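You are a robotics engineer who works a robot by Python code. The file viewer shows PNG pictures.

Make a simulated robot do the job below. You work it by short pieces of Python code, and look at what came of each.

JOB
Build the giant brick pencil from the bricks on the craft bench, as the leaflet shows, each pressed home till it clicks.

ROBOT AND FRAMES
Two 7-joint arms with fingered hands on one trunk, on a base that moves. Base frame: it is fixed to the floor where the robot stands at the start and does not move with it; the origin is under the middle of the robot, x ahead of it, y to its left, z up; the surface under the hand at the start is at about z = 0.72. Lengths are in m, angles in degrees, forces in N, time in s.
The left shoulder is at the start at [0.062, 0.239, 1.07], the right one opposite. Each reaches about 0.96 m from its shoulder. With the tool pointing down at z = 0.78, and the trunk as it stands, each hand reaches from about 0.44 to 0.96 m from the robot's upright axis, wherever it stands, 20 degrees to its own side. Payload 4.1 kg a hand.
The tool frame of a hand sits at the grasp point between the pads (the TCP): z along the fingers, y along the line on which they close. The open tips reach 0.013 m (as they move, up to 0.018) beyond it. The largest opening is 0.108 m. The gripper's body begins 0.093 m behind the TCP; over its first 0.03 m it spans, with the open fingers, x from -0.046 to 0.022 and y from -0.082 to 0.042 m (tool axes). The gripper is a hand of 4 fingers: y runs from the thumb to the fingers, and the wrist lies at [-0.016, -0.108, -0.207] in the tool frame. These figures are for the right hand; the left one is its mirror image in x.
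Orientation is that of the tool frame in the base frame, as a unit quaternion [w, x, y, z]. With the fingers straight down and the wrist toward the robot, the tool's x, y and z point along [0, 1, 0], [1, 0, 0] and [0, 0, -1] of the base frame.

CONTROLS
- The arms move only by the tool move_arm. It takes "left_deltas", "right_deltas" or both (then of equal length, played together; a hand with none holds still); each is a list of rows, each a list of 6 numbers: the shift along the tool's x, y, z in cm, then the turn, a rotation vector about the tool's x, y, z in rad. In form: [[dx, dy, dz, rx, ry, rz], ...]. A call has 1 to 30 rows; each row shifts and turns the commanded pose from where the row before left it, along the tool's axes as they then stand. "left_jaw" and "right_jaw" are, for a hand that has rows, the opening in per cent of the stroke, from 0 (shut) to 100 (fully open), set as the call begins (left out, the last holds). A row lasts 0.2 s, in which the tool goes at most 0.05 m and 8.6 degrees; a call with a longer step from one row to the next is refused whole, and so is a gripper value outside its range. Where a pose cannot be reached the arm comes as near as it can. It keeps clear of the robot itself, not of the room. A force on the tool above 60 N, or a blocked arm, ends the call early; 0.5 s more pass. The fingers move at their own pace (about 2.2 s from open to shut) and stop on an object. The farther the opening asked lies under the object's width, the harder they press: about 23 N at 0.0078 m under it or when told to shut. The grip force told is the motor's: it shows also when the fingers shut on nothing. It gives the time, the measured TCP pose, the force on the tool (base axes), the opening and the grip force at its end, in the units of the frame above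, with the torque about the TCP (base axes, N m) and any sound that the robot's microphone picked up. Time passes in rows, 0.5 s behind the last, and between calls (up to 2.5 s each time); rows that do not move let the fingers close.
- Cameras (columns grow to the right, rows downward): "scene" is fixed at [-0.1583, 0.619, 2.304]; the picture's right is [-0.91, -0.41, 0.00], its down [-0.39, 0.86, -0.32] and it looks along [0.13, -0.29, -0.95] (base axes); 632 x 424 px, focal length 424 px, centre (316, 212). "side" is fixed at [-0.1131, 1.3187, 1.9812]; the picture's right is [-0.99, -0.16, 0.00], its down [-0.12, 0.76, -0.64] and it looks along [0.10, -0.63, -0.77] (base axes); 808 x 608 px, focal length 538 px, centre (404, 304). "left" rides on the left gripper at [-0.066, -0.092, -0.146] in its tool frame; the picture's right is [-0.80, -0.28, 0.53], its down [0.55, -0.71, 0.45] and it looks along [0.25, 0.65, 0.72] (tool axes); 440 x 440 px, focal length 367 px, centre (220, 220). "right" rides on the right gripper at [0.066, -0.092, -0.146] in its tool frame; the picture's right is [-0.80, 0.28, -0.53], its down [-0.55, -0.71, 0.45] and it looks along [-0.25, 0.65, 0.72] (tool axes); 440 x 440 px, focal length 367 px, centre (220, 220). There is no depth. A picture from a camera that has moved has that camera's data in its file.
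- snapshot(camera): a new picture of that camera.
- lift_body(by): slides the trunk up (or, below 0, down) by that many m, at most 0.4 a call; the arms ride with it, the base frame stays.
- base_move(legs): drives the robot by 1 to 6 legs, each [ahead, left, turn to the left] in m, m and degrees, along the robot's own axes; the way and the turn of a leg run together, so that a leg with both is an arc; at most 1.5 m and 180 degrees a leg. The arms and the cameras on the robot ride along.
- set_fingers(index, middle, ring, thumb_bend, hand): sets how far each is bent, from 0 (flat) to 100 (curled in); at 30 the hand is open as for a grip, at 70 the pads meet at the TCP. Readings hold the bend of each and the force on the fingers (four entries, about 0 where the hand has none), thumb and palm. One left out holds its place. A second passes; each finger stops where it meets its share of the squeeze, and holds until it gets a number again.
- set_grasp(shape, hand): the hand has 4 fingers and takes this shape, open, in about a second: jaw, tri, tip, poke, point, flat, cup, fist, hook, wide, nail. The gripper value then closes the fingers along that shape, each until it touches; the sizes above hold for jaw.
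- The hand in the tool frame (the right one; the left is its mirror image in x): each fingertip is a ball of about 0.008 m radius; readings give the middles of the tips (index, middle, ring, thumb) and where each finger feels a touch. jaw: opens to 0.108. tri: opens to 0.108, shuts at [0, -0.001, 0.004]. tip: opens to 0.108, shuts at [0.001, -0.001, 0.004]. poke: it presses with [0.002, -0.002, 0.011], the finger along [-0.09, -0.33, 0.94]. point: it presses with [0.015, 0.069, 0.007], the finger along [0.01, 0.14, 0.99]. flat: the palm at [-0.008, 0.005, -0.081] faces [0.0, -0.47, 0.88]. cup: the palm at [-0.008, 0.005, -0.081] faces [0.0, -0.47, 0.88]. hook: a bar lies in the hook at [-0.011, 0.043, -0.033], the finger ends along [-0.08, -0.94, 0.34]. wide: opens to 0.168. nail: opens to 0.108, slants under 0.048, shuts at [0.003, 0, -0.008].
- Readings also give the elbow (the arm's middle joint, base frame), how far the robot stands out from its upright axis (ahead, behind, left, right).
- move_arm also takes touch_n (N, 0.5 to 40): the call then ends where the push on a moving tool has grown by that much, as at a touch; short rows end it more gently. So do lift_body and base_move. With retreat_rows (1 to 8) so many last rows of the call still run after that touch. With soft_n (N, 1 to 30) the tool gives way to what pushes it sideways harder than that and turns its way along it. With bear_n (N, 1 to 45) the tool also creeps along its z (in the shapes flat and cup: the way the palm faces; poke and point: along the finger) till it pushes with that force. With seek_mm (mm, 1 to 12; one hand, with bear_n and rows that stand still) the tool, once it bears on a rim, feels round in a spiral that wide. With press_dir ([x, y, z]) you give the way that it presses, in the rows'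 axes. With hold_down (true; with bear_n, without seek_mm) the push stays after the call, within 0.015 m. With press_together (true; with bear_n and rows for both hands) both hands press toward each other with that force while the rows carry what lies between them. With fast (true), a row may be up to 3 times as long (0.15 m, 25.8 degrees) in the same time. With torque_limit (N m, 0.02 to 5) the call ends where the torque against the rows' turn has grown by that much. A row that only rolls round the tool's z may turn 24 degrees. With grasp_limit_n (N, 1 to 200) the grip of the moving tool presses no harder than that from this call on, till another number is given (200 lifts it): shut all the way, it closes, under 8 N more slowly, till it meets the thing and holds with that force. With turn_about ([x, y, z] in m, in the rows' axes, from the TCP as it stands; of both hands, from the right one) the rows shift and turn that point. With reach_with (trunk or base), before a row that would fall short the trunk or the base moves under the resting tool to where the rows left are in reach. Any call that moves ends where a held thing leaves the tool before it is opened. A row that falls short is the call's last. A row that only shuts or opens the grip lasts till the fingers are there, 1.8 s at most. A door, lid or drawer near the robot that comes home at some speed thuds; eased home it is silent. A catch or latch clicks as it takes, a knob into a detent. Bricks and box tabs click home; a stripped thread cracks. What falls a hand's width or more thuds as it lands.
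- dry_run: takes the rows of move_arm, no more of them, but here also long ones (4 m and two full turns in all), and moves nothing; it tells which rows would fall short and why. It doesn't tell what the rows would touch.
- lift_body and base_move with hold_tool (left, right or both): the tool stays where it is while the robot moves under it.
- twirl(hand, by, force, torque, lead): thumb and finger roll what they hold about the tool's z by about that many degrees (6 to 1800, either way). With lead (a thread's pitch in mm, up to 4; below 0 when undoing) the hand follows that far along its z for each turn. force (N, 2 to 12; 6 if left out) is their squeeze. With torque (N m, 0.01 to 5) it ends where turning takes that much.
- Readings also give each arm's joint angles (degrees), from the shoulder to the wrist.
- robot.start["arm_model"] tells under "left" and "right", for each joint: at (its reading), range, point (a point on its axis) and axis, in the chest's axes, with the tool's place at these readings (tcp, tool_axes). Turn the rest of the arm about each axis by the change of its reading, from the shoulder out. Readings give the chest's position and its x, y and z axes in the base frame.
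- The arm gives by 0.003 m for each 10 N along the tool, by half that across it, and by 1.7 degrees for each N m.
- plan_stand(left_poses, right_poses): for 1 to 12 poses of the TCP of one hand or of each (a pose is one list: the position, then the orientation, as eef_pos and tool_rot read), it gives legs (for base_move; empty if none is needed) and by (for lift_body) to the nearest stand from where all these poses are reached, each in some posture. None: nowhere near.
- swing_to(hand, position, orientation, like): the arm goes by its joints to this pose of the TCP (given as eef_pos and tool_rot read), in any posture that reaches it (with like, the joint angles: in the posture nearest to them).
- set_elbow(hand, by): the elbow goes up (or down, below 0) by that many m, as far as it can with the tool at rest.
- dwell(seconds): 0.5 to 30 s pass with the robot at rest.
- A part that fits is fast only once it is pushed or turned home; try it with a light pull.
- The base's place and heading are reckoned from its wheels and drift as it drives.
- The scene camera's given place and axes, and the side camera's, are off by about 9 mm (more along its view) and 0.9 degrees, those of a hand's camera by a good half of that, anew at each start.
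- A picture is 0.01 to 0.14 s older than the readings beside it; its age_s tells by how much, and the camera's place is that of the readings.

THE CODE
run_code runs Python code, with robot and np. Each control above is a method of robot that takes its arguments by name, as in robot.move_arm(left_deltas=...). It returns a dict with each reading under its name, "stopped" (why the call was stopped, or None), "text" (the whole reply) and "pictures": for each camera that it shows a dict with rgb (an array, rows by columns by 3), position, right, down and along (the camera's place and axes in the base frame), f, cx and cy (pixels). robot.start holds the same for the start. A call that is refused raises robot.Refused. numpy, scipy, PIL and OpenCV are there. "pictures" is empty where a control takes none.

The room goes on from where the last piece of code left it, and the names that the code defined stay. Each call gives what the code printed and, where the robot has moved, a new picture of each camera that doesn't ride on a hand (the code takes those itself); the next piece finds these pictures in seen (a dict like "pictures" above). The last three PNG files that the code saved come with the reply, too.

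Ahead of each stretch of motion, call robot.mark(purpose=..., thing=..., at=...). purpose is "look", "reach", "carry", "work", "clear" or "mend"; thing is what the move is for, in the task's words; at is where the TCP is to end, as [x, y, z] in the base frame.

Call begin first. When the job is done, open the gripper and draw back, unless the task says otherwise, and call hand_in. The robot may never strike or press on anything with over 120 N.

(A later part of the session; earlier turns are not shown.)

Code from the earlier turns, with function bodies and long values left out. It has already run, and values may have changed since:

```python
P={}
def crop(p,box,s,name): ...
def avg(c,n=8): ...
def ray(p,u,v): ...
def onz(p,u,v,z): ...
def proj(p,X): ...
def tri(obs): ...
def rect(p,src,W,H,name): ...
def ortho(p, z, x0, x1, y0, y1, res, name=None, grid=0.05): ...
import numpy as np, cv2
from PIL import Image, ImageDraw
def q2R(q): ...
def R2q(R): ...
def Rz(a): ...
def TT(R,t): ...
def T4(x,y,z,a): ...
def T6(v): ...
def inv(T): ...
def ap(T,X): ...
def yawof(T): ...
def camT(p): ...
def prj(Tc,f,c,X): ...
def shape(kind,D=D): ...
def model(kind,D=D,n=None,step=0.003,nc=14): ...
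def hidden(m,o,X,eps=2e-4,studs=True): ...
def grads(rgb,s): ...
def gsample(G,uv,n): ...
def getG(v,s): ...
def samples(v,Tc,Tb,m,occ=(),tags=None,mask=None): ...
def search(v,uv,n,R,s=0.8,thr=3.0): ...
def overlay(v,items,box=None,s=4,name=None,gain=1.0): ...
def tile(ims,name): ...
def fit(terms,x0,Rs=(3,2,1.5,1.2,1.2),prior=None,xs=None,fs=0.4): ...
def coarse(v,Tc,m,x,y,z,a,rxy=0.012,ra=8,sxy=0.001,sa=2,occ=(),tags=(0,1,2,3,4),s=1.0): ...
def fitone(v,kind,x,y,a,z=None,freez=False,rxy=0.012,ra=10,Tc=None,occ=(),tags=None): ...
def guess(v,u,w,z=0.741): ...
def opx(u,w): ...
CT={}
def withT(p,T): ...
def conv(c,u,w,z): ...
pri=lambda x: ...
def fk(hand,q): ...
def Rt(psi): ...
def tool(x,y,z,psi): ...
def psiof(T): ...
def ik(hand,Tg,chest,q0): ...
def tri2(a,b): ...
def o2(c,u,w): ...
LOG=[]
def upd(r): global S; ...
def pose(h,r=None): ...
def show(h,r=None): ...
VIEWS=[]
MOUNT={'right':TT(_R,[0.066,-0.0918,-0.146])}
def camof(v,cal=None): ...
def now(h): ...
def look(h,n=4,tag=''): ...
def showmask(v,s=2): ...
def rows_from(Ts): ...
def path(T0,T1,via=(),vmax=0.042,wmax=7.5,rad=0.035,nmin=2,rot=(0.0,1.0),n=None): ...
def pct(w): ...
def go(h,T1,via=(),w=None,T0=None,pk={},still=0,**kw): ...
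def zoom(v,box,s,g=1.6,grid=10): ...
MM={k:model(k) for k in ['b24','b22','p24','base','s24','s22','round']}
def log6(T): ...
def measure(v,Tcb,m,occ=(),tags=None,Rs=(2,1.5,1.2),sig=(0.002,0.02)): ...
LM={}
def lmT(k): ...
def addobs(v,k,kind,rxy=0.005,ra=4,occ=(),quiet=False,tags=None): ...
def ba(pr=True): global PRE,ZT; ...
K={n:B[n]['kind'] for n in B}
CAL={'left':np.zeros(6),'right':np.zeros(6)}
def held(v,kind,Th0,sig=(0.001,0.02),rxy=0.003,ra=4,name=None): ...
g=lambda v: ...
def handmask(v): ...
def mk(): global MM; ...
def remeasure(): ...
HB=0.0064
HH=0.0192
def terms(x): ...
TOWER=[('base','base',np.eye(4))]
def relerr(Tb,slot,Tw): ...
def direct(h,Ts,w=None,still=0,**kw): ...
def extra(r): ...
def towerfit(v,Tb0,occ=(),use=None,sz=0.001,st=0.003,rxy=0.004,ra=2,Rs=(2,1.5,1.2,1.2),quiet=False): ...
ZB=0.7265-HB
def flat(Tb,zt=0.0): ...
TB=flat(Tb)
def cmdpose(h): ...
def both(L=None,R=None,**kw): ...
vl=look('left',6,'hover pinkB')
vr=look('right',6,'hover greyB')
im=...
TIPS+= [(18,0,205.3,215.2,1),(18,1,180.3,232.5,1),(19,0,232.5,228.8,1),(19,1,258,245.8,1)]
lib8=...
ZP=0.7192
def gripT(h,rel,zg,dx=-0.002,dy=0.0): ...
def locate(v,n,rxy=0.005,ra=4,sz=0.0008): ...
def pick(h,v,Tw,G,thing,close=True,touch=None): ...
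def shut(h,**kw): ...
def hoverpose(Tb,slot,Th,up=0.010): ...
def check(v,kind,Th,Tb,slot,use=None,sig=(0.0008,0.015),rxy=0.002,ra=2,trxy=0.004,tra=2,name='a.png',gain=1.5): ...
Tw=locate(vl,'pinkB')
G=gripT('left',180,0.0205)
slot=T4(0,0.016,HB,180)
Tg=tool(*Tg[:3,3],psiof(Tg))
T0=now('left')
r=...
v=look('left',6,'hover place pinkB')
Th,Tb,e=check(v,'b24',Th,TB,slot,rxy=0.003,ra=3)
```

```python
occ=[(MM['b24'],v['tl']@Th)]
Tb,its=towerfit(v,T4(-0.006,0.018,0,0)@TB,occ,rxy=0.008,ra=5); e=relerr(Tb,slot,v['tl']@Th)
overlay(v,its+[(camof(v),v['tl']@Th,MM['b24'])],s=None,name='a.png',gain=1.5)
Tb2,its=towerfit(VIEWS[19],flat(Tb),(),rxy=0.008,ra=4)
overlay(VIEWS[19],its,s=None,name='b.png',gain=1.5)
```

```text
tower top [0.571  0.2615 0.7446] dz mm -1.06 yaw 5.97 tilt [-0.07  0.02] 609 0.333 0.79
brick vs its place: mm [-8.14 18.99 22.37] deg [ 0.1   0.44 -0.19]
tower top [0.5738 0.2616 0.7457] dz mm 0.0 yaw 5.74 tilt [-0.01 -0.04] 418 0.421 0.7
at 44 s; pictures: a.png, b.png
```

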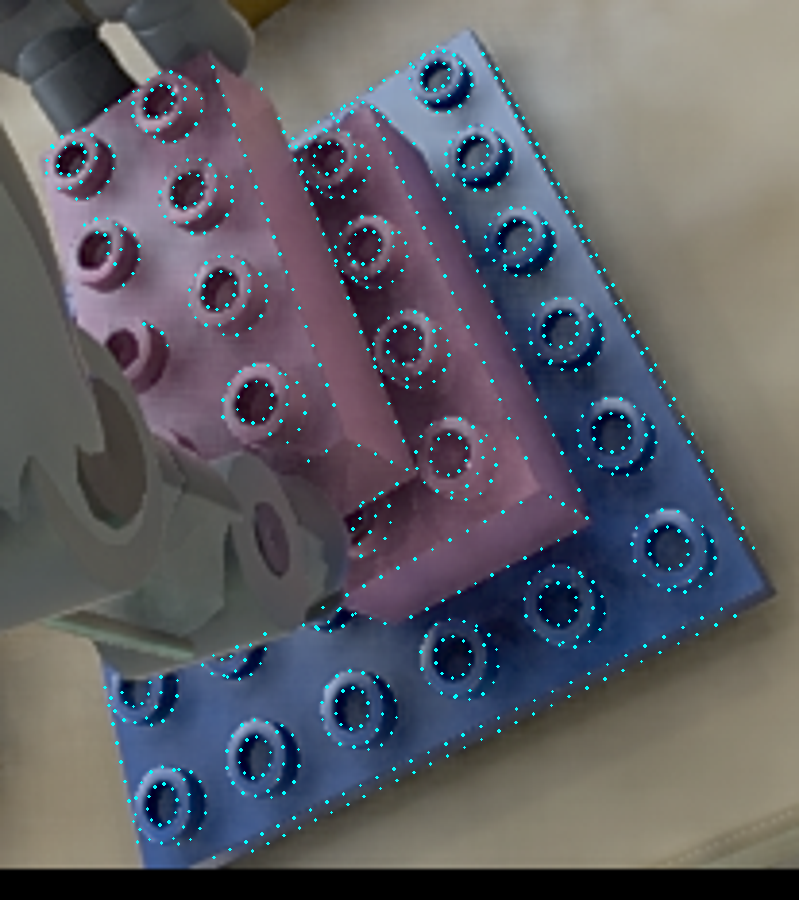

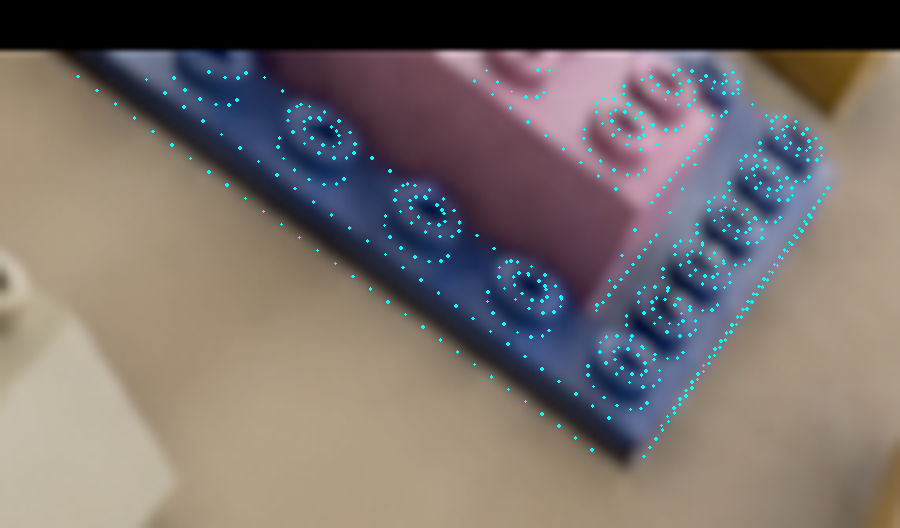

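```python
TB=flat(Tb)
Tg=Tb@T4(0,0.003,0.008,0)@slot@inv(Th); Tg=tool(*Tg[:3,3],psiof(Tg))
T0=cmdpose('left'); Tn=now('left'); print(T0[:3,3],Tg[:3,3])
robot.mark(purpose='mend',thing='second pink brick',at=list(Tg[:3,3]))
up=T4(0,0,0.006,0)@Tn; mid=Tg.copy(); mid[2,3]=up[2,3]; 
m1=up.copy(); m1[:3,3]=(up[:3,3]+mid[:3,3])/2+[0,0,0.001]
r=direct('left',[T0,up,m1,T4(0,0.001,-0.001,0)@mid,T4(0,0,0.008,0)@Tg,Tg])
v=look('left',6,'near place pinkB')
Th,Tb,e=check(v,'b24',Th,TB,slot)
```

```text
[0.58024333 0.25370735 0.75930537] [0.57002978 0.27558146 0.75331755]
left rows 5 t 45.6 pos [0.5713 0.2783 0.7541] psi 6.67 tilt [-0.03  0.08] F [0.4, -0.3, -0.4] M [0.02, 0.05, -0.01] w 0.0542 stop None
   extra {'left_touch': [[-0.0098, 0.0306, 0.0044], [0.009, 0.0311, 0.0032], None, [0.0039, -0.0336, 0.0024]]}
held: in tool mm [ 4.05 -1.4  19.87] | world [0.5694 0.2822 0.7342] yaw -174.11 tilt [-0.22  0.04] 213 0.268 0.85
tower top [0.5722 0.2619 0.7463] dz mm 0.59 yaw 5.92 tilt [-0.12 -0.01] 697 0.301 0.79
brick vs its place: mm [ 0.66 -4.46  7.1 ] deg [ 0.06  0.1  -0.03]
at 46 s; pictures: scene, side, a.png
```

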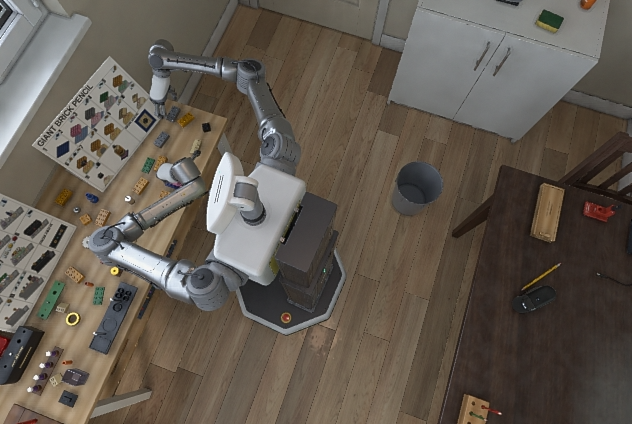

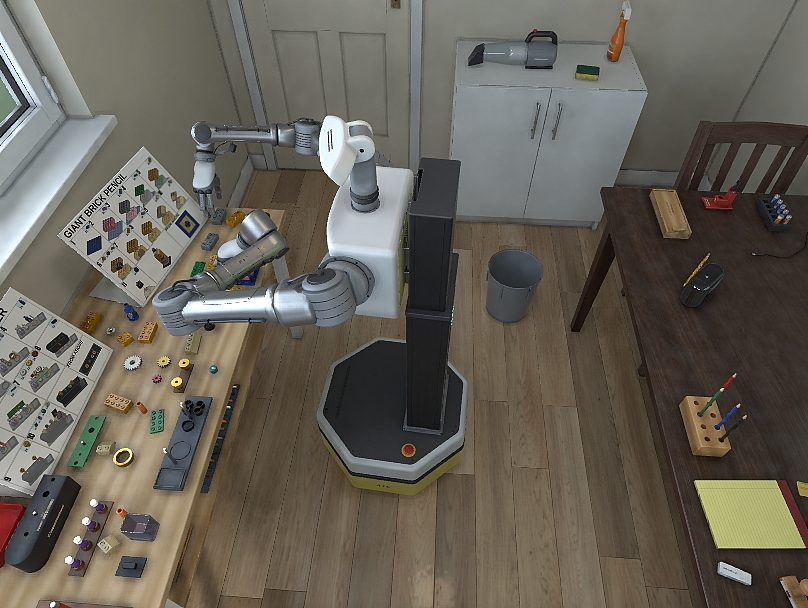

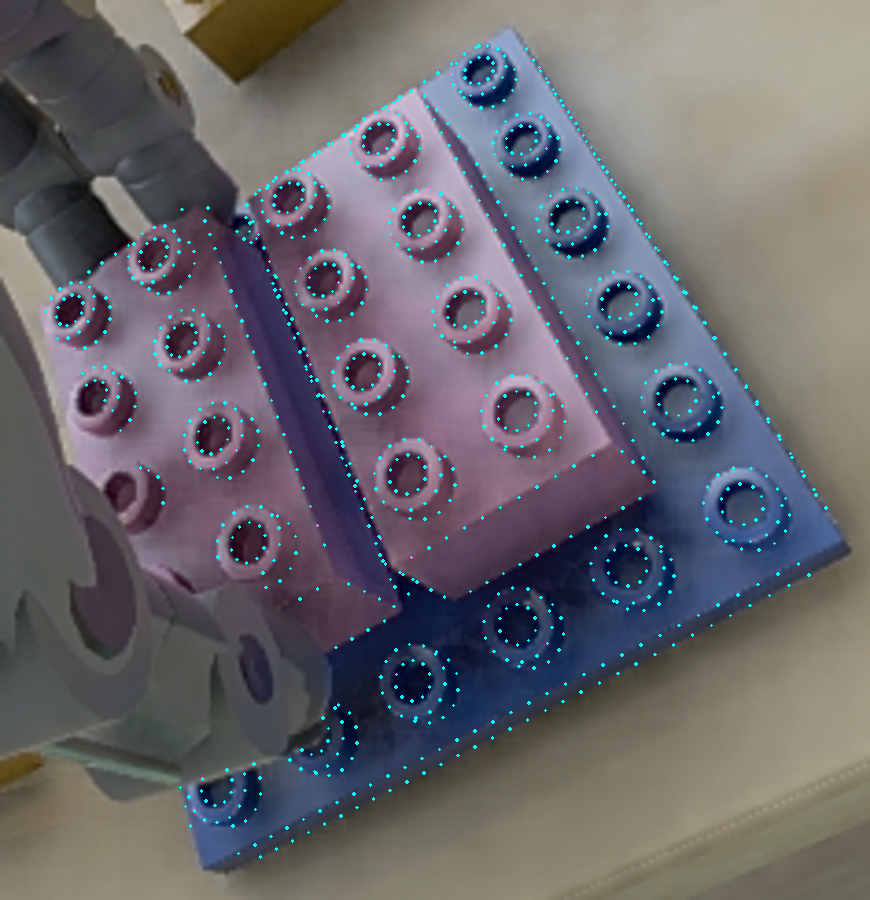

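```python
def align(h,v,Tb,slot,Th,e,z=0.005,k=0.5):
    """keep a share k of the measured tilt as noise"""
    keep=T6([0,0,0,e[3]*k,e[4]*k,0])
    Tg=Tb@slot@T4(0,0,z,0)@keep@inv(Th)
    zz=max(e[2],z); Tm=Tb@slot@T4(0,0,(zz+z)/2+0.0005,0)@keep@inv(Th)
    return direct(h,[v['tl'],Tm,Tg] if e[2]-z>0.003 else [v['tl'],Tg])
def press(h,F=32,n=7,first=None,**kw):
    rows=([first] if first is not None else [])+[[0.]*6]*n
    r=upd(robot.move_arm(**{h+'_deltas':rows},bear_n=F,**kw))
    print('press t',r['time_s'],'HEARD',r.get('heard'),'F',r[h+'_ft_force'],'M',r[h+'_moment'],'ff',r[h+'_finger forces'],'touch',r.get(h+'_touch'),r['stopped']); return r
r=align('left',v,Tb,slot,Th,e,z=0.0052)
v=look('left',6,'aligned pinkB')
Th,Tb,e=check(v,'b24',Th,Tb,slot,name='a.png')
if np.abs(e[:2]).max()<0.0007 and abs(e[5])<0.015:
    robot.mark(purpose='work',thing='second pink brick',at=list(v['tl'][:3,3]-[0,0,e[2]]))
    r=press('left')
    v=look('left',6,'pressed pinkB'); Th,Tb,e=check(v,'b24',Th,Tb,slot,sig=(0.002,0.02),name='b.png')
```

```text
left rows 1 t 46.3 pos [0.5723 0.2728 0.7506] psi 6.78 tilt [0.07 0.17] F [-0.3, 0.3, 0.2] M [0.04, 0.01, 0.01] w 0.0542 stop None
   extra {'left_touch': [[-0.0089, 0.031, 0.0041], [0.0093, 0.0314, 0.0043], None, [0.0038, -0.0332, 0.0035]]}
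held: in tool mm [ 4.07 -1.35 19.87] | world [0.5706 0.2767 0.7308] yaw -174.08 tilt [-0.41 -0.06] 199 0.229 0.86
tower top [0.5717 0.2612 0.745 ] dz mm -1.32 yaw 6.02 tilt [-0.26 -0.03] 684 0.326 0.78
brick vs its place: mm [-0.43  0.44  4.98] deg [-0.01  0.15 -0.1 ]
press t 48.2 HEARD click F [1.1, 5.0, 31.7] M [0.07, 0.12, -0.06] ff [12.2, 13.1, 0.0, 0.0, 27.5, 0.1] touch [[-0.0091, 0.0314, 0.0044], [0.0103, 0.0299, 0.0029], None, [0.0028, -0.0331, 0.0043]] None
held: in tool mm [ 4.73 -1.88 17.45] | world [0.5698 0.2775 0.7259] yaw -173.69 tilt [-0.12 -0.3 ] 188 0.269 0.82
tower top [0.5716 0.2618 0.7448] dz mm -0.22 yaw 6.18 tilt [-0.25 -0.03] 647 0.319 0.77
brick vs its place: mm [0.18 0.15 0.35] deg [-0.29 -0.1   0.13]
at 48 s; pictures: scene, side, a.png, b.png
```

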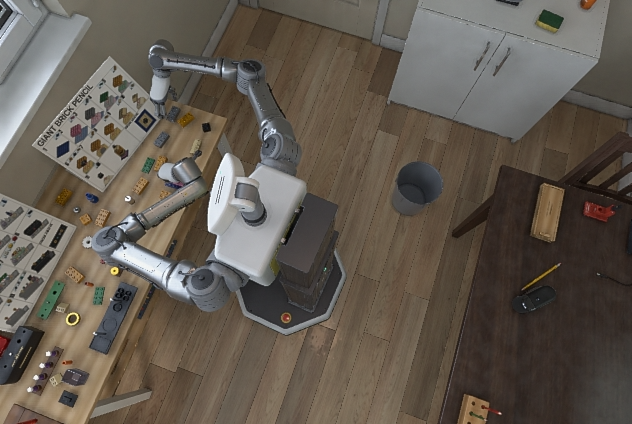

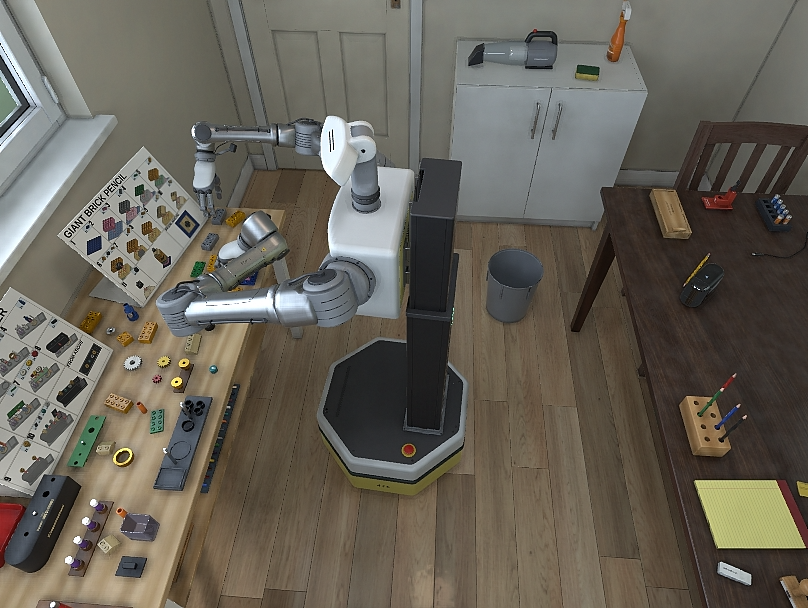

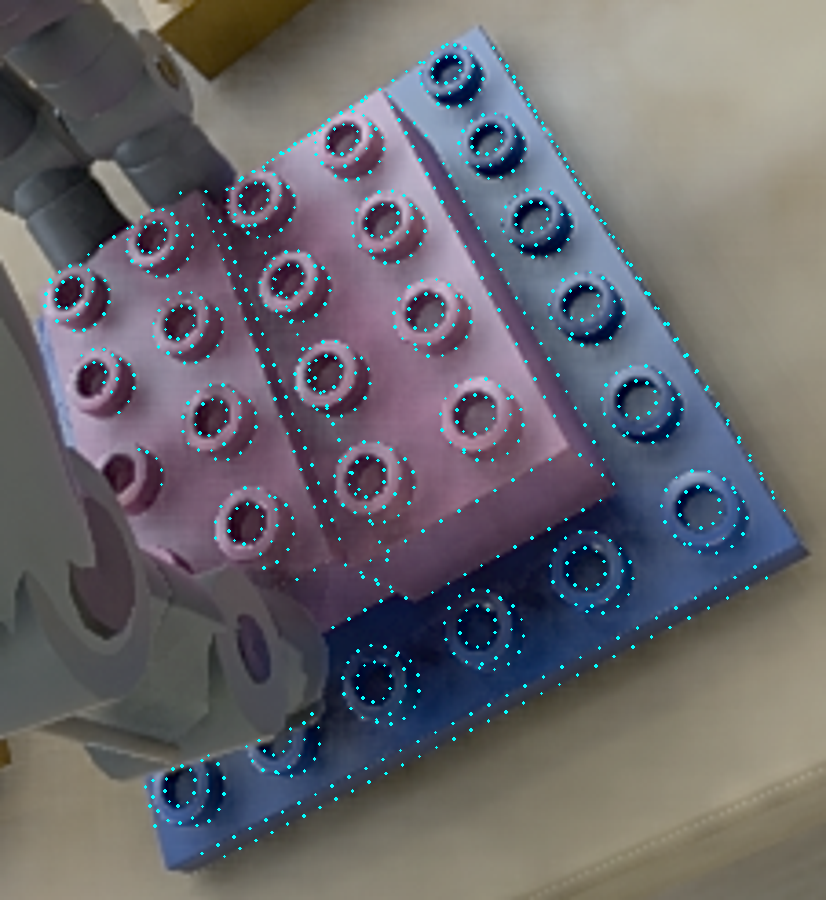

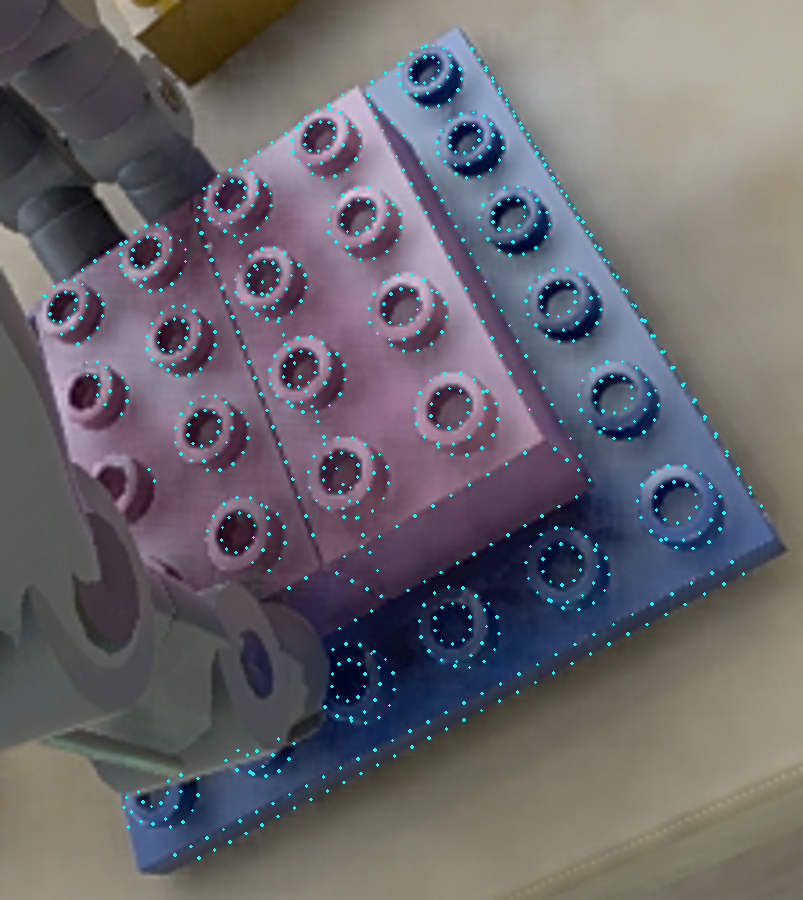

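```python
TOWER.append(('pinkB','b24',slot.copy())); TB=flat(Tb)
KZ=0.00047
def held(v,kind,Th0,sig=(0.001,0.02),rxy=0.003,ra=4,occ=(),quiet=False):
    Tc=T6(CAL[v['hand']])@MOUNT[v['hand']]; Tcb=inv(Th0)@Tc
    occ=[(m,inv(v['tl'])@T) for m,T in occ]; tags=(0,2,3,4,5) if kind=='p24' else None
    b=coarse(v,Tcb,MM[kind],0,0,0,0,rxy=rxy,ra=ra,sxy=0.0005,sa=1,occ=[(m,inv(Th0)@T) for m,T in occ]); T1=Th0@T4(b[1],b[2],0,b[3])
    w=np.r_[1/0.003,1/0.003,1/sig[0],1/sig[1],1/sig[1],1/0.1]*0.8
    x,info=fit(lambda q:[(v,Tc,T1@T6(q),MM[kind],occ,tags)],np.zeros(6),Rs=(2,1.5,1.2,1.2),prior=lambda q:q*w,xs=[1e-3]*3+[1e-2]*3)
    T=T1@T6(x); Tw=v['tl']@T
    if not quiet: print('held: in tool mm',(T[:3,3]*1000).round(2),'| world',Tw[:3,3].round(4),'yaw',round(yawof(Tw),2),'tilt',np.degrees(Tw[:2,2]).round(2),info['n'],info['med'],info['inl'])
    return T
def check(v,kind,Th,Tb,slot,use=None,sig=(0.0008,0.015),rxy=0.002,ra=2,trxy=0.004,tra=2,name='a.png',gain=1.5,tsz=0.001):
    Tb1,its=towerfit(v,Tb,[(MM[kind],v['tl']@Th)],use=use,rxy=trxy,ra=tra,Rs=(2,1.5),quiet=True,sz=tsz)
    nb=[(MM[t[1]],Tb1@t[2]) for t in TOWER if t[2][2,3]>=slot[2,3]-1e-4]
    Th=held(v,kind,Th,sig=sig,rxy=rxy,ra=ra,occ=nb); occ=[(MM[kind],v['tl']@Th)]
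    Tb,its=towerfit(v,Tb,occ,use=use,rxy=trxy,ra=tra,sz=tsz); e=relerr(Tb,slot,v['tl']@Th)
    if name: overlay(v,its+[(camof(v),v['tl']@Th,MM[kind],nb)],s=None,name=name,gain=gain)
    return Th,Tb,e
def ease(h):
    T0=cmdpose(h); T1=now(h)
    r=upd(robot.move_arm(**{h+'_deltas':rows_from([T0,T4(0,0,-0.0005,0)@T1])})); print('ease F',r[h+'_ft_force'],r['stopped'],r.get('heard')); return r
def multi(spec,dry=False,**kw):
    """spec: hand -> (list of poses, opening); the shorter list is padded with still rows at its end"""
    n=max(len(s[0]) for s in spec.values())-1; a={}
    for h,(Ts,w) in spec.items():
        rows=rows_from(Ts); a[h+'_deltas']=rows+[[0.]*6]*(n-len(rows))
        if w is not None: a[h+'_jaw']=pct(w)
    d=robot.dry_run(**{k:v for k,v in a.items() if 'deltas' in k})['text']
    if dry or 'every row is in reach' not in d: print(d); return None
    r=upd(robot.move_arm(**a,**kw))
    for h,(Ts,w) in spec.items():
        T=now(h); print(f'{h} rows {n} t {r["time_s"]} pos',T[:3,3].round(4),'err mm',((T[:3,3]-Ts[-1][:3,3])*1000).round(1),'psi',round(psiof(T),2),'tilt',np.degrees(T[:2,2]).round(2),'F',r[h+'_ft_force'],'w',r[h+'_gripper_width'],'q',np.round(r[h+'_joint angles']))
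    print('stop',r['stopped'],'heard',r.get('heard')); return r
def descent(v,Tg,n=4):
    dz=v['tl'][2,3]-Tg[2,3]; return path(v['tl'],Tg,via=[Tg[:3,3]+[0,0,dz*0.7]],rad=0.008,n=n,rot=(0,0.35))
def leave(h,T1,via,up=0.035,**pk):
    T0=cmdpose(h); Ta=T4(0,0,0.002,0)@T0
    return [T0]+path(Ta,T1,via=[Ta[:3,3]+[0,0,up+0.02]]+list(via),**pk)
robot.mark(purpose='clear',thing='second pink brick',at=[0.613,0.789,0.775])
r=ease('left')
q=LM['greenB']; print(q)
vr=look('right',4,'hover greyB'); Tw=locate(vr,'greyB'); G=gripT('right',0,0.0195,dx=-0.001)
robot.mark(purpose='reach',thing='first grey brick',at=list((Tw@inv(G))[:3,3]))
Ls=leave('left',tool(q[0],q[1],0.772,q[3]-180),[[0.60,0.45,0.86],[q[0]+0.005,q[1]-0.01,0.86]],rad=0.05,rot=(0.12,0.75))
r=multi({'left':(Ls,0.076),'right':(descent(vr,Tw@inv(G),n=6),None)})
v=look('right',4,'at greyB'); Tq=held(v,'b24',G,sig=(0.0008,0.003),rxy=0.003,ra=2)
vl=look('left',6,'hover greenB'); tile([showmask(vl),showmask(v)],'a.png')
```

```text
ease F [0.2, -0.8, 3.9] None None
[  0.6134923    0.78902685   0.         112.43045634]
held: in tool mm [-1.54  4.34 58.8 ] | world [0.7422 0.0236 0.7191] yaw 92.6 tilt [ 0.01 -0.02] 314 0.23 0.91
left rows 19 t 53.6 pos [0.6122 0.7904 0.7708] err mm [-1.3  1.4 -1.2] psi -67.56 tilt [-0.45 -0.2 ] F [0.2, -0.2, -0.7] w 0.0758 q [ 66.  91. -82. 107. 128. -43. -58.]
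right rows 19 t 53.6 pos [0.7418 0.0251 0.7385] err mm [ 0.6  1.5 -0.1] psi 92.65 tilt [0.16 0.01] F [0.1, 0.7, 0.1] w 0.075 q [ 49.  54. -36.  75. 103. -85. -71.]
stop None heard None
held: in tool mm [ 0.24 -1.62 19.65] | world [0.7417 0.0235 0.7188] yaw 92.78 tilt [-0.18 -0.07] 291 0.262 0.88
at 54 s; pictures: scene, side, a.png
```

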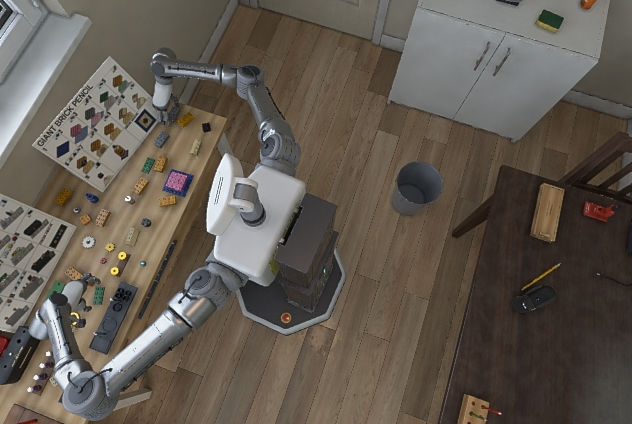

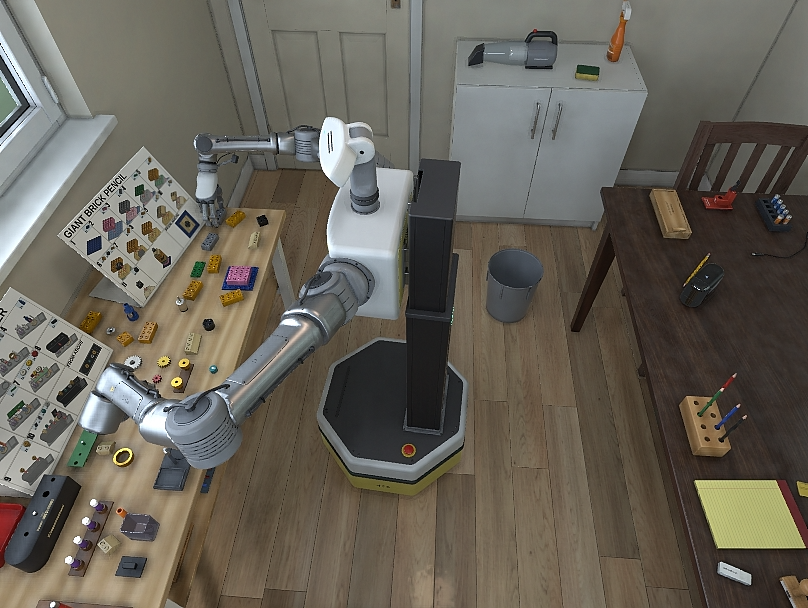

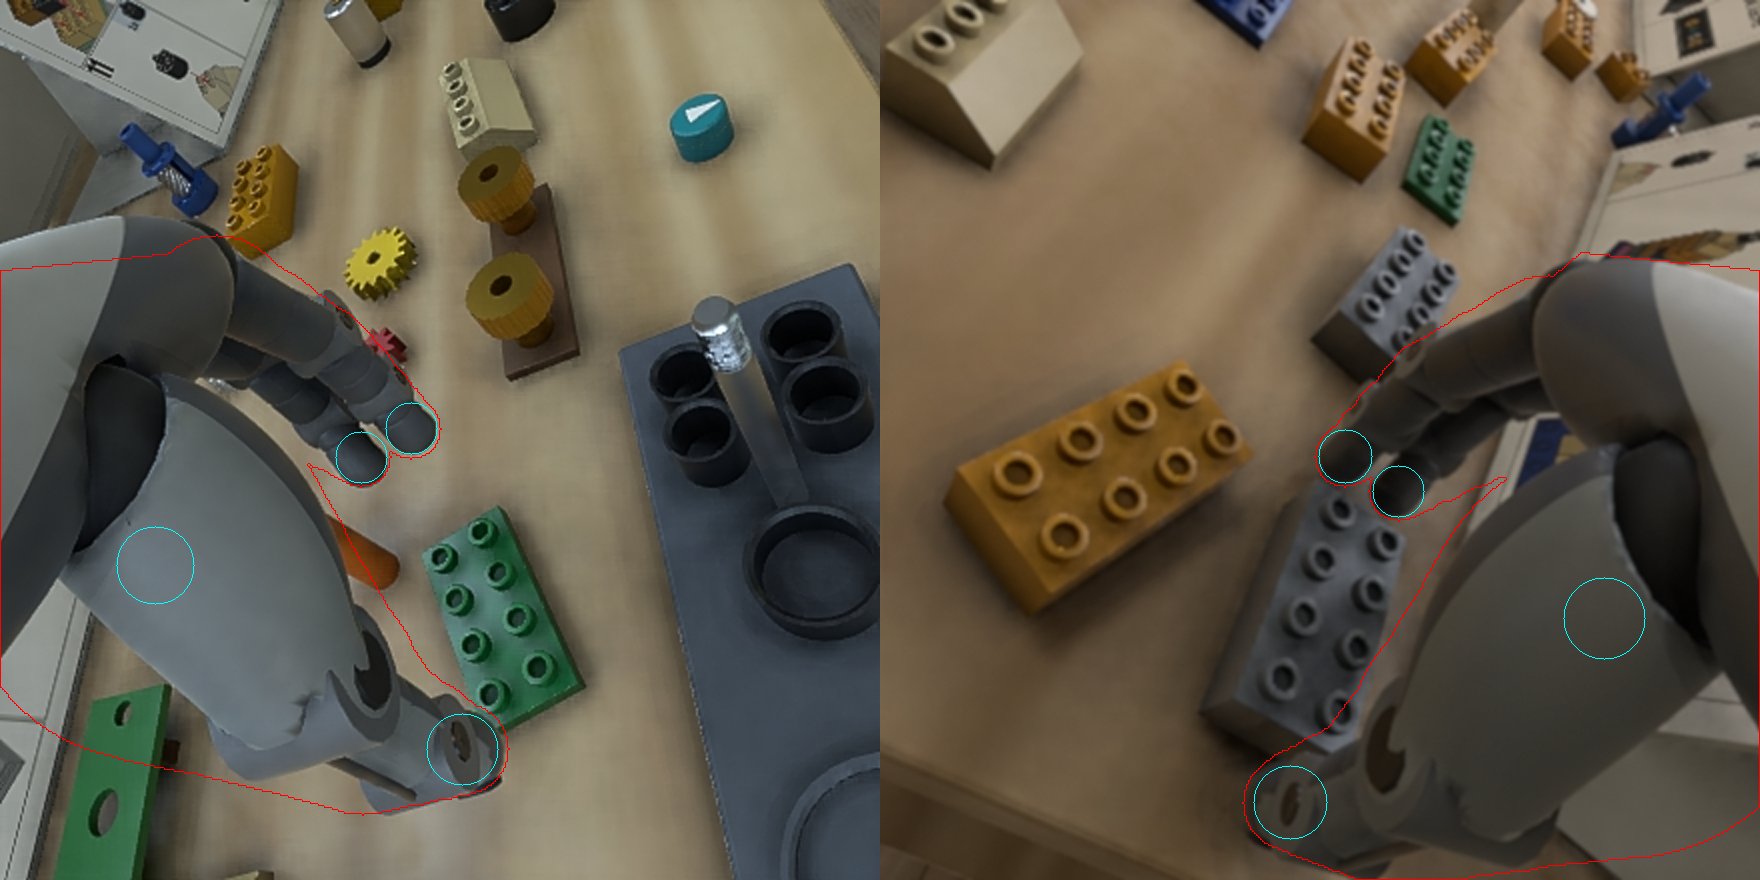

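```python
SV={c:avg(c,4) for c in('side','scene')}
def calstatic(c,names,v):
    def terms(x): return [(v,CT[c]@T6(x),lmT(n),MM[K[n]],(),(0,1,2,3)) for n in names]
    x,info=fit(terms,np.zeros(6),Rs=(3,2,1.5,1.2),prior=lambda x:x/np.r_[[0.01]*3,[0.01]*3]*0.3); print(c,x.round(4),info['n'],info['med'],info['inl']); CT[c]=CT[c]@T6(x)
calstatic('side',['Y3','pinkB','T2','round','Y5','Y22','greenA','pinkA','greyA','Y1','greyB','blk','Y7','greenB','S1','Y2'],P['side'])
calstatic('scene',['Y4','Y3','pinkB','round','Y5','Y22','Y6','greenA','pinkA','greyA','Y1','greyB','blk','T1','Y7','greenB','S1','Y2'],P['scene'])
PS={c:withT(P[c],CT[c]) for c in CT}
def sview(c,n=3):
    v=withT(avg(c,n),CT[c]); v['hand']=c; v['static']=CT[c]; return v
def camof(v,cal=None):
    if 'static' in v: return v['static']
    h=v['hand']; return v['tl']@T6(CAL[h] if cal is None else cal)@MOUNT[h]
ims=[]
for c in('side','scene'):
    sv=sview(c); Tb_,its=towerfit(sv,TB,rxy=0.012,ra=8,sz=0.0002,st=0.001)
    q=LM['Y4']; xx,info=fitone(sv,'b24',q[0],q[1],q[3],z=ZP,rxy=0.012,ra=24); print('Y4',xx.round(4),q.round(4),info)
    ims.append(overlay(sv,its+[(CT[c],T4(*xx),MM['b24'])],s=11))
tile(ims,'a.png'); print(TB[:3,3],yawof(TB))
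ortho(sv,0.73,0.48,0.78,0.1,0.5,0.0005,'b.png')
```

```text
side [ 0.0115 -0.0607 -0.015  -0.0302 -0.0009 -0.0157] 2411 0.401 0.69
scene [ 0.0294 -0.0492  0.0237 -0.0264 -0.0178 -0.0074] 2750 0.364 0.74
tower top [0.5624 0.2756 0.7457] dz mm -0.01 yaw 16.13 tilt [ 0. -0.] 847 0.481 0.61
Y4 [ 0.5749  0.3547  0.7192 25.5067] [0.5748 0.35   0.     3.6677] {'n': 272, 'med': 0.398, 'inl': 0.69}
tower top [0.5598 0.2502 0.7457] dz mm -0.0 yaw 8.24 tilt [0. 0.] 680 0.487 0.62
Y4 [  0.5657   0.3372   0.7192 -20.7048] [0.5748 0.35   0.     3.6677] {'n': 237, 'med': 0.408, 'inl': 0.69}
[0.57170152 0.26177385 0.7201    ] 6.181829826581452
at 54 s; pictures: a.png, b.png
```

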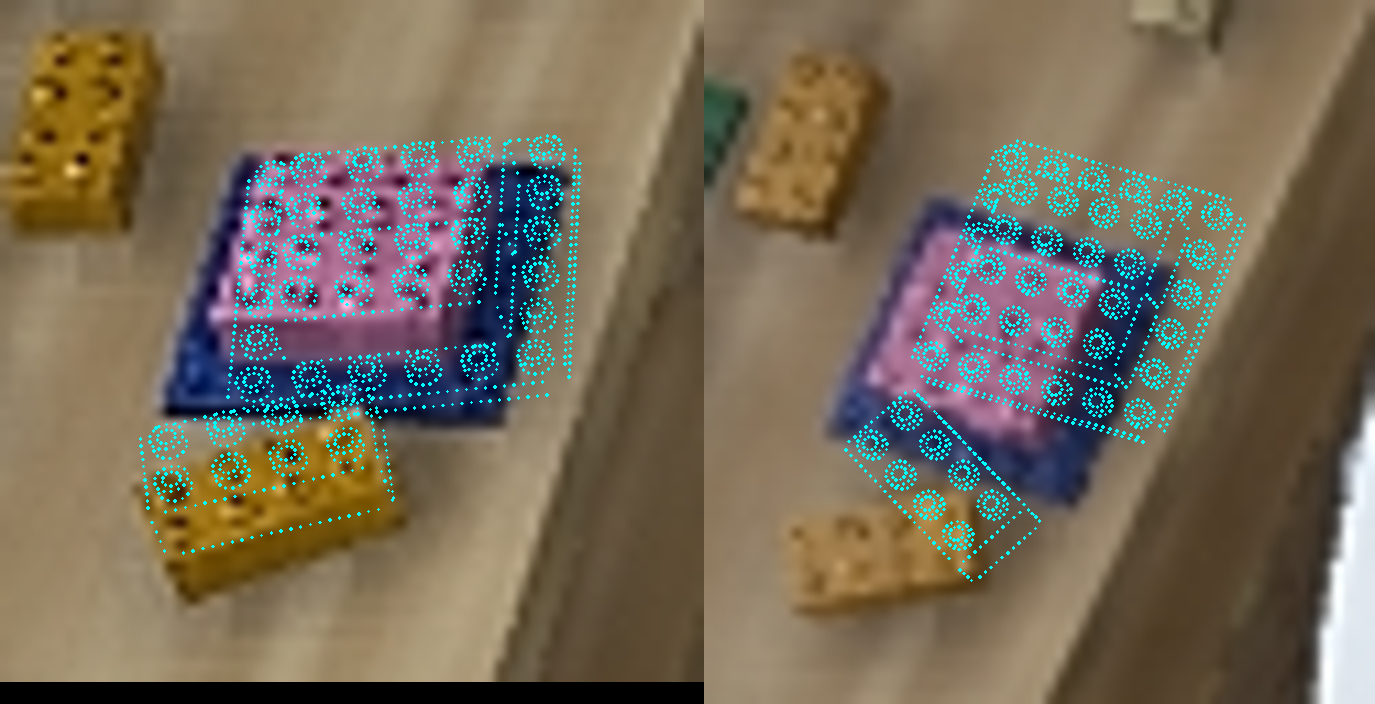

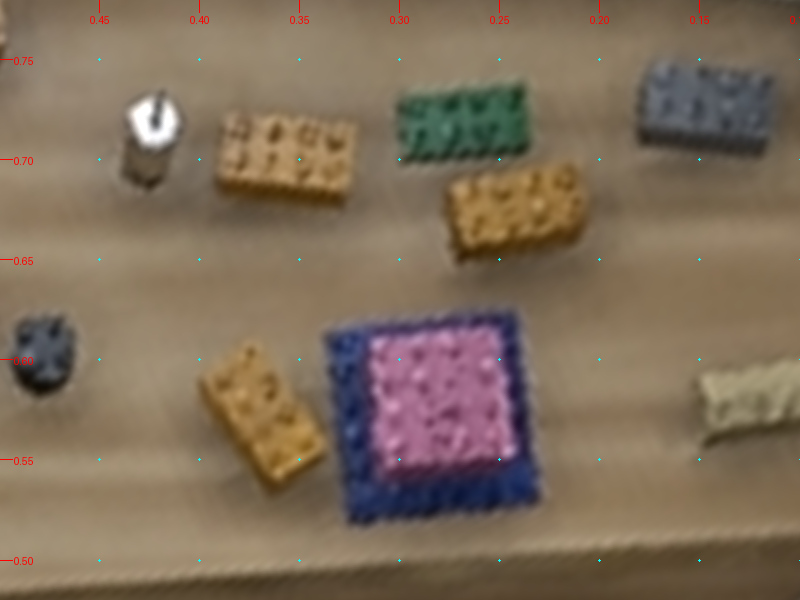

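```python
def findtower(Tb0,cams=('side','scene'),rxy=0.008,ra=4,name=None):
    out=[];ims=[]
    for c in cams:
        sv=sview(c); Tb_,its=towerfit(sv,Tb0,rxy=rxy,ra=ra,sz=0.0002,st=0.001); out.append(Tb_); ims.append(overlay(sv,its,s=9))
    if name: tile(ims,name)
    return out
o=findtower(T4(0.571,0.283,ZB,6),rxy=0.005,ra=3,name='a.png')
for c in('side','scene'):
    xx,info=fitone(sview(c),'b24',0.572,0.367,33,z=ZP,rxy=0.005,ra=8); print(xx,info)
LM['Y4b']=np.array([xx[0],xx[1],0,xx[3]]);K['Y4b']='b24'
TB=T4(*(o[0][:3,3]+o[1][:3,3])[:2]/2,ZB,(yawof(o[0])+yawof(o[1]))/2); print(TB[:3,3],yawof(TB))
v=shut('right'); Th=held(v,'b24',Tq,sig=(0.0008,0.01),rxy=0.004,ra=6)
```

```text
tower top [0.5735 0.2871 0.7457] dz mm -0.01 yaw 4.86 tilt [ 0. -0.] 929 0.448 0.66
tower top [0.5679 0.2811 0.7457] dz mm 0.0 yaw 6.46 tilt [ 0. -0.] 927 0.423 0.65
[ 0.56860098  0.36678717  0.7192     35.13204162] {'n': 303, 'med': 0.323, 'inl': 0.78}
[ 0.56797366  0.36795606  0.7192     37.37377173] {'n': 301, 'med': 0.328, 'inl': 0.8}
[0.57068915 0.2840946  0.7201    ] 5.65991620394998
shut: w 0.0554 forces [11.8, 10.8, 0.1, 0.1, 22.6, 0.0] F [-0.2, 0.0, 0.4] touch [[0.0103, 0.033, 0.0035], [-0.0101, 0.0323, 0.005], None, [-0.0034, -0.0317, 0.0035]] None
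held: in tool mm [ 0.93  0.66 18.98] | world [0.7401 0.0253 0.7203] yaw 92.94 tilt [ 0.   -0.31] 265 0.25 0.89
at 55 s; pictures: scene, side, a.png
```

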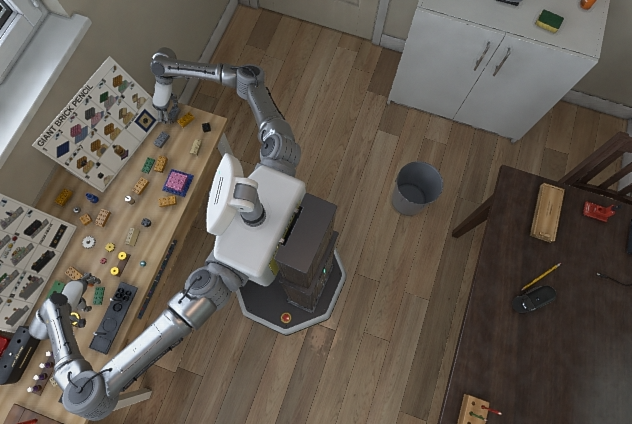

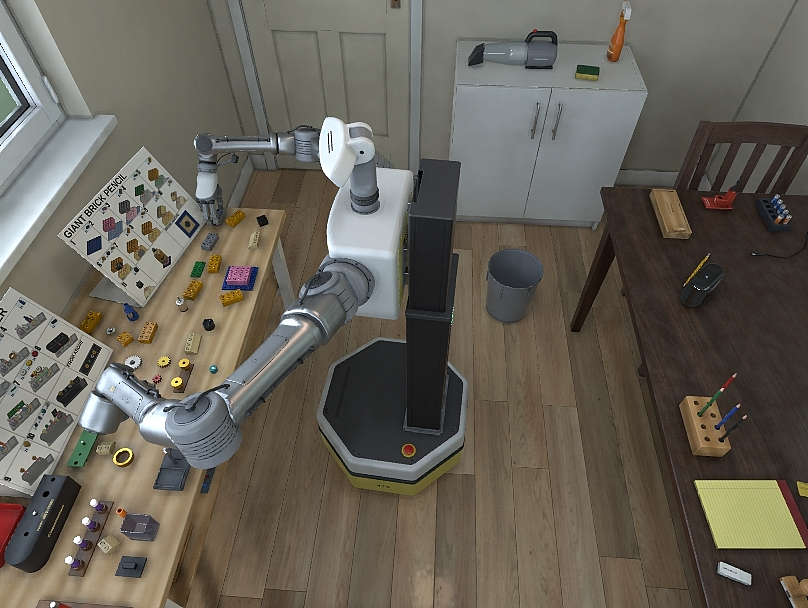

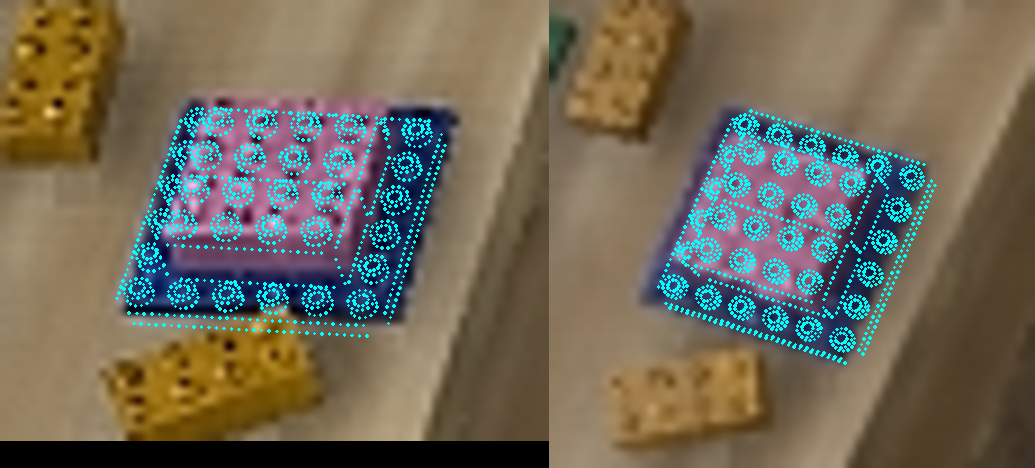

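```python
TB=T4(0.571,0.281,ZB,5.8)
slot=T4(-0.016,0,HB+HH,90)
def carry(h,Th,slot,thing,up=0.014,off=(0,0),via=(),lift=0.05,rot=(0.12,0.85),rad=0.04,over=0.03,w=None):
    Tg=TB@T4(off[0],off[1],up,0)@slot@inv(Th); Tg=tool(*Tg[:3,3],psiof(Tg)); T0=now(h)
    robot.mark(purpose='carry',thing=thing,at=list(Tg[:3,3]))
    zt=max(T0[2,3]+lift,Tg[2,3]+over)
    Ts=path(T0,Tg,via=[[T0[0,3],T0[1,3],zt]]+list(via)+[[Tg[0,3],Tg[1,3],zt]],rot=rot,rad=rad)
    r=multi({h:(Ts,None)})
    if r is None: return None
    print('ff',r[h+'_finger forces'],r.get(h+'_touch'))
    return look(h,6,'hover place '+thing)
v=carry('right',Th,slot,'first grey brick',over=0.02)
Th,Tb,e=check(v,'b24',Th,TB,slot,trxy=0.007,tra=3)
```

```text
right rows 11 t 57.2 pos [0.6253 0.1773 0.7987] err mm [  69.3 -101.6   20.1] psi 94.65 tilt [ 0.22 -0.47] F [-0.5, 0.7, -0.2] w 0.017 q [ 44.  58. -36. 115.  98. -76. -38.]
stop stopped in row 9 (right hand): the held thing left the tool; the commanded pose is now the measured one heard thud
ff [0.0, 0.0, 0.0, 0.0, 0.0, 0.0] None
held: in tool mm [-0.45 -0.91 18.87] | world [0.6262 0.1761 0.7798] yaw 96.54 tilt [-0.07  0.26] 25 0.396 0.64
tower top [0.5723 0.2823 0.7449] dz mm -0.79 yaw 6.92 tilt [0.08 0.03] 1098 0.379 0.71
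brick vs its place: mm [-111.9   -56.68   34.95] deg [-0.12  0.24 -0.38]
at 58 s; pictures: scene, side, a.png
```

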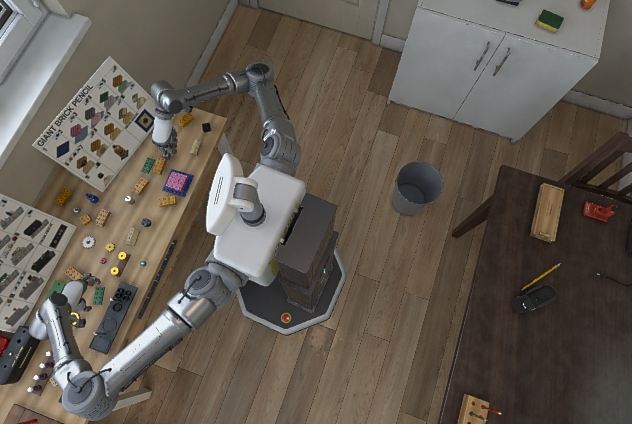

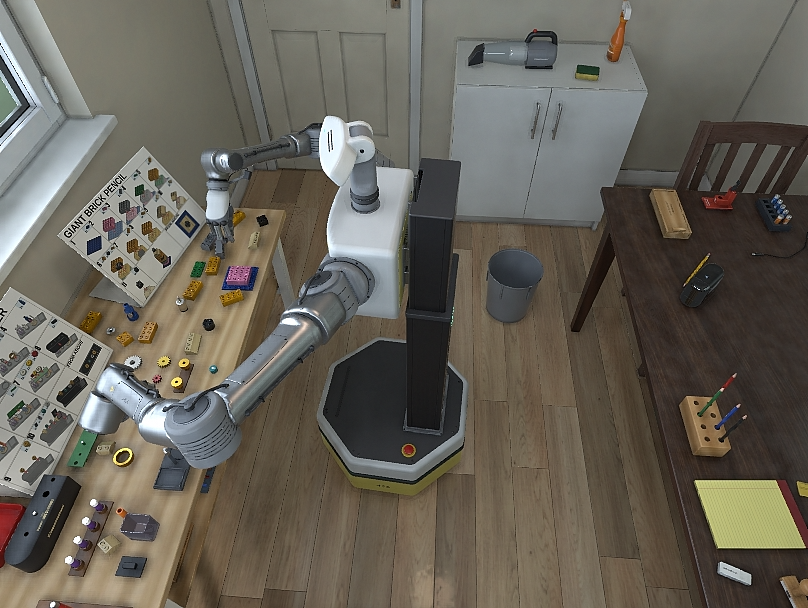

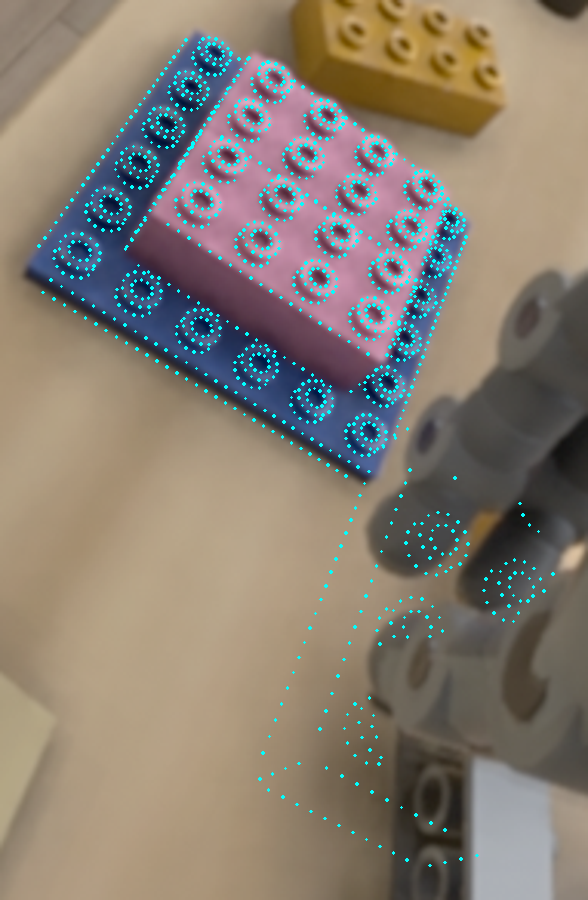

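```python
TB=flat(Tb)
crop(v,(0,0,440,440),2.5,'a.png')
s1=sview('side',6); s2=sview('scene',6)
tile([zoom(s1,(180,190,290,300),8,g=1.2,grid=20),zoom(s2,(135,90,225,200),8,g=1.2,grid=20)],'b.png')
vg=[w for w in VIEWS if w['tag']=='grip'][-1]; tile([showmask(vg),showmask([w for w in VIEWS if w['tag']=='grip'][0])],'c.png')
print(LOG[-2]['text'])
```

```text
time_s: 55.1
left_eef_pos: [0.613, 0.79, 0.7699]
left_tool_rot: [0.0, 0.981, 0.194, -0.005]
left_ft_force: [0.4, -0.6, 0.2]
left_mean force: [-0.01, 0.08, 0.14]
left_moment: [-0.02, 0.02, -0.01]
left_gripper_width: 0.0758
left_grip_force: 0.1
left_shape: tri
left_bend: [42.0, 42.0, 95.0, 42.0]
left_finger forces: [0.0, 0.1, 0.0, 0.0, 0.1, 0.0]
left_fingertips: [[-0.0097, 0.0454, 0.0047], [0.0087, 0.0463, 0.0035], [0.0275, -0.008, -0.0603], [0.0056, -0.0462, 0.0032]]
left_joint angles: [66.1, 91.0, -82.5, 107.1, 128.0, -42.8, -58.3]
left_elbow: [0.2856, 0.9637, 1.1342]
right_eef_pos: [0.7396, 0.0256, 0.7379]
right_tool_rot: [0.001, -0.023, 1.0, 0.0]
right_ft_force: [-0.2, 0.0, 0.4]
right_mean force: [0.02, 0.1, 0.39]
right_moment: [0.01, 0.01, 0.01]
right_gripper_width: 0.0554
right_grip_force: 23.2
right_shape: tri
right_bend: [48.0, 48.0, 98.0, 53.0]
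right_finger forces: [11.8, 10.8, 0.1, 0.1, 22.6, 0.0]
right_fingertips: [[0.0097, 0.0365, 0.0043], [-0.0101, 0.0376, 0.0043], [-0.0274, -0.0076, -0.0649], [-0.0029, -0.0356, 0.003]]
right_touch: [[0.0103, 0.033, 0.0035], [-0.0101, 0.0323, 0.005], -, [-0.0034, -0.0317, 0.0035]]
right_joint angles: [48.8, 53.9, -35.8, 75.0, 102.7, -84.9, -70.7]
right_elbow: [0.414, -0.1293, 0.9526]
right joints allow a turn about the tool's z of: [160.0, -110.0]
trunk travel left (down, up): [-0.573, 0.367]
robot x, y, heading: [0.0688, 0.3696, 0.2]
stands out: [0.735, 0.289, 0.672, 0.578]
chest position: [0.0758, 0.3695, 1.0648]
chest axes: [[1.0, 0.005, -0.004], [-0.005, 1.0, -0.0004], [0.004, 0.0005, 1.0]]
at 58 s; pictures: a.png, b.png, c.png
```

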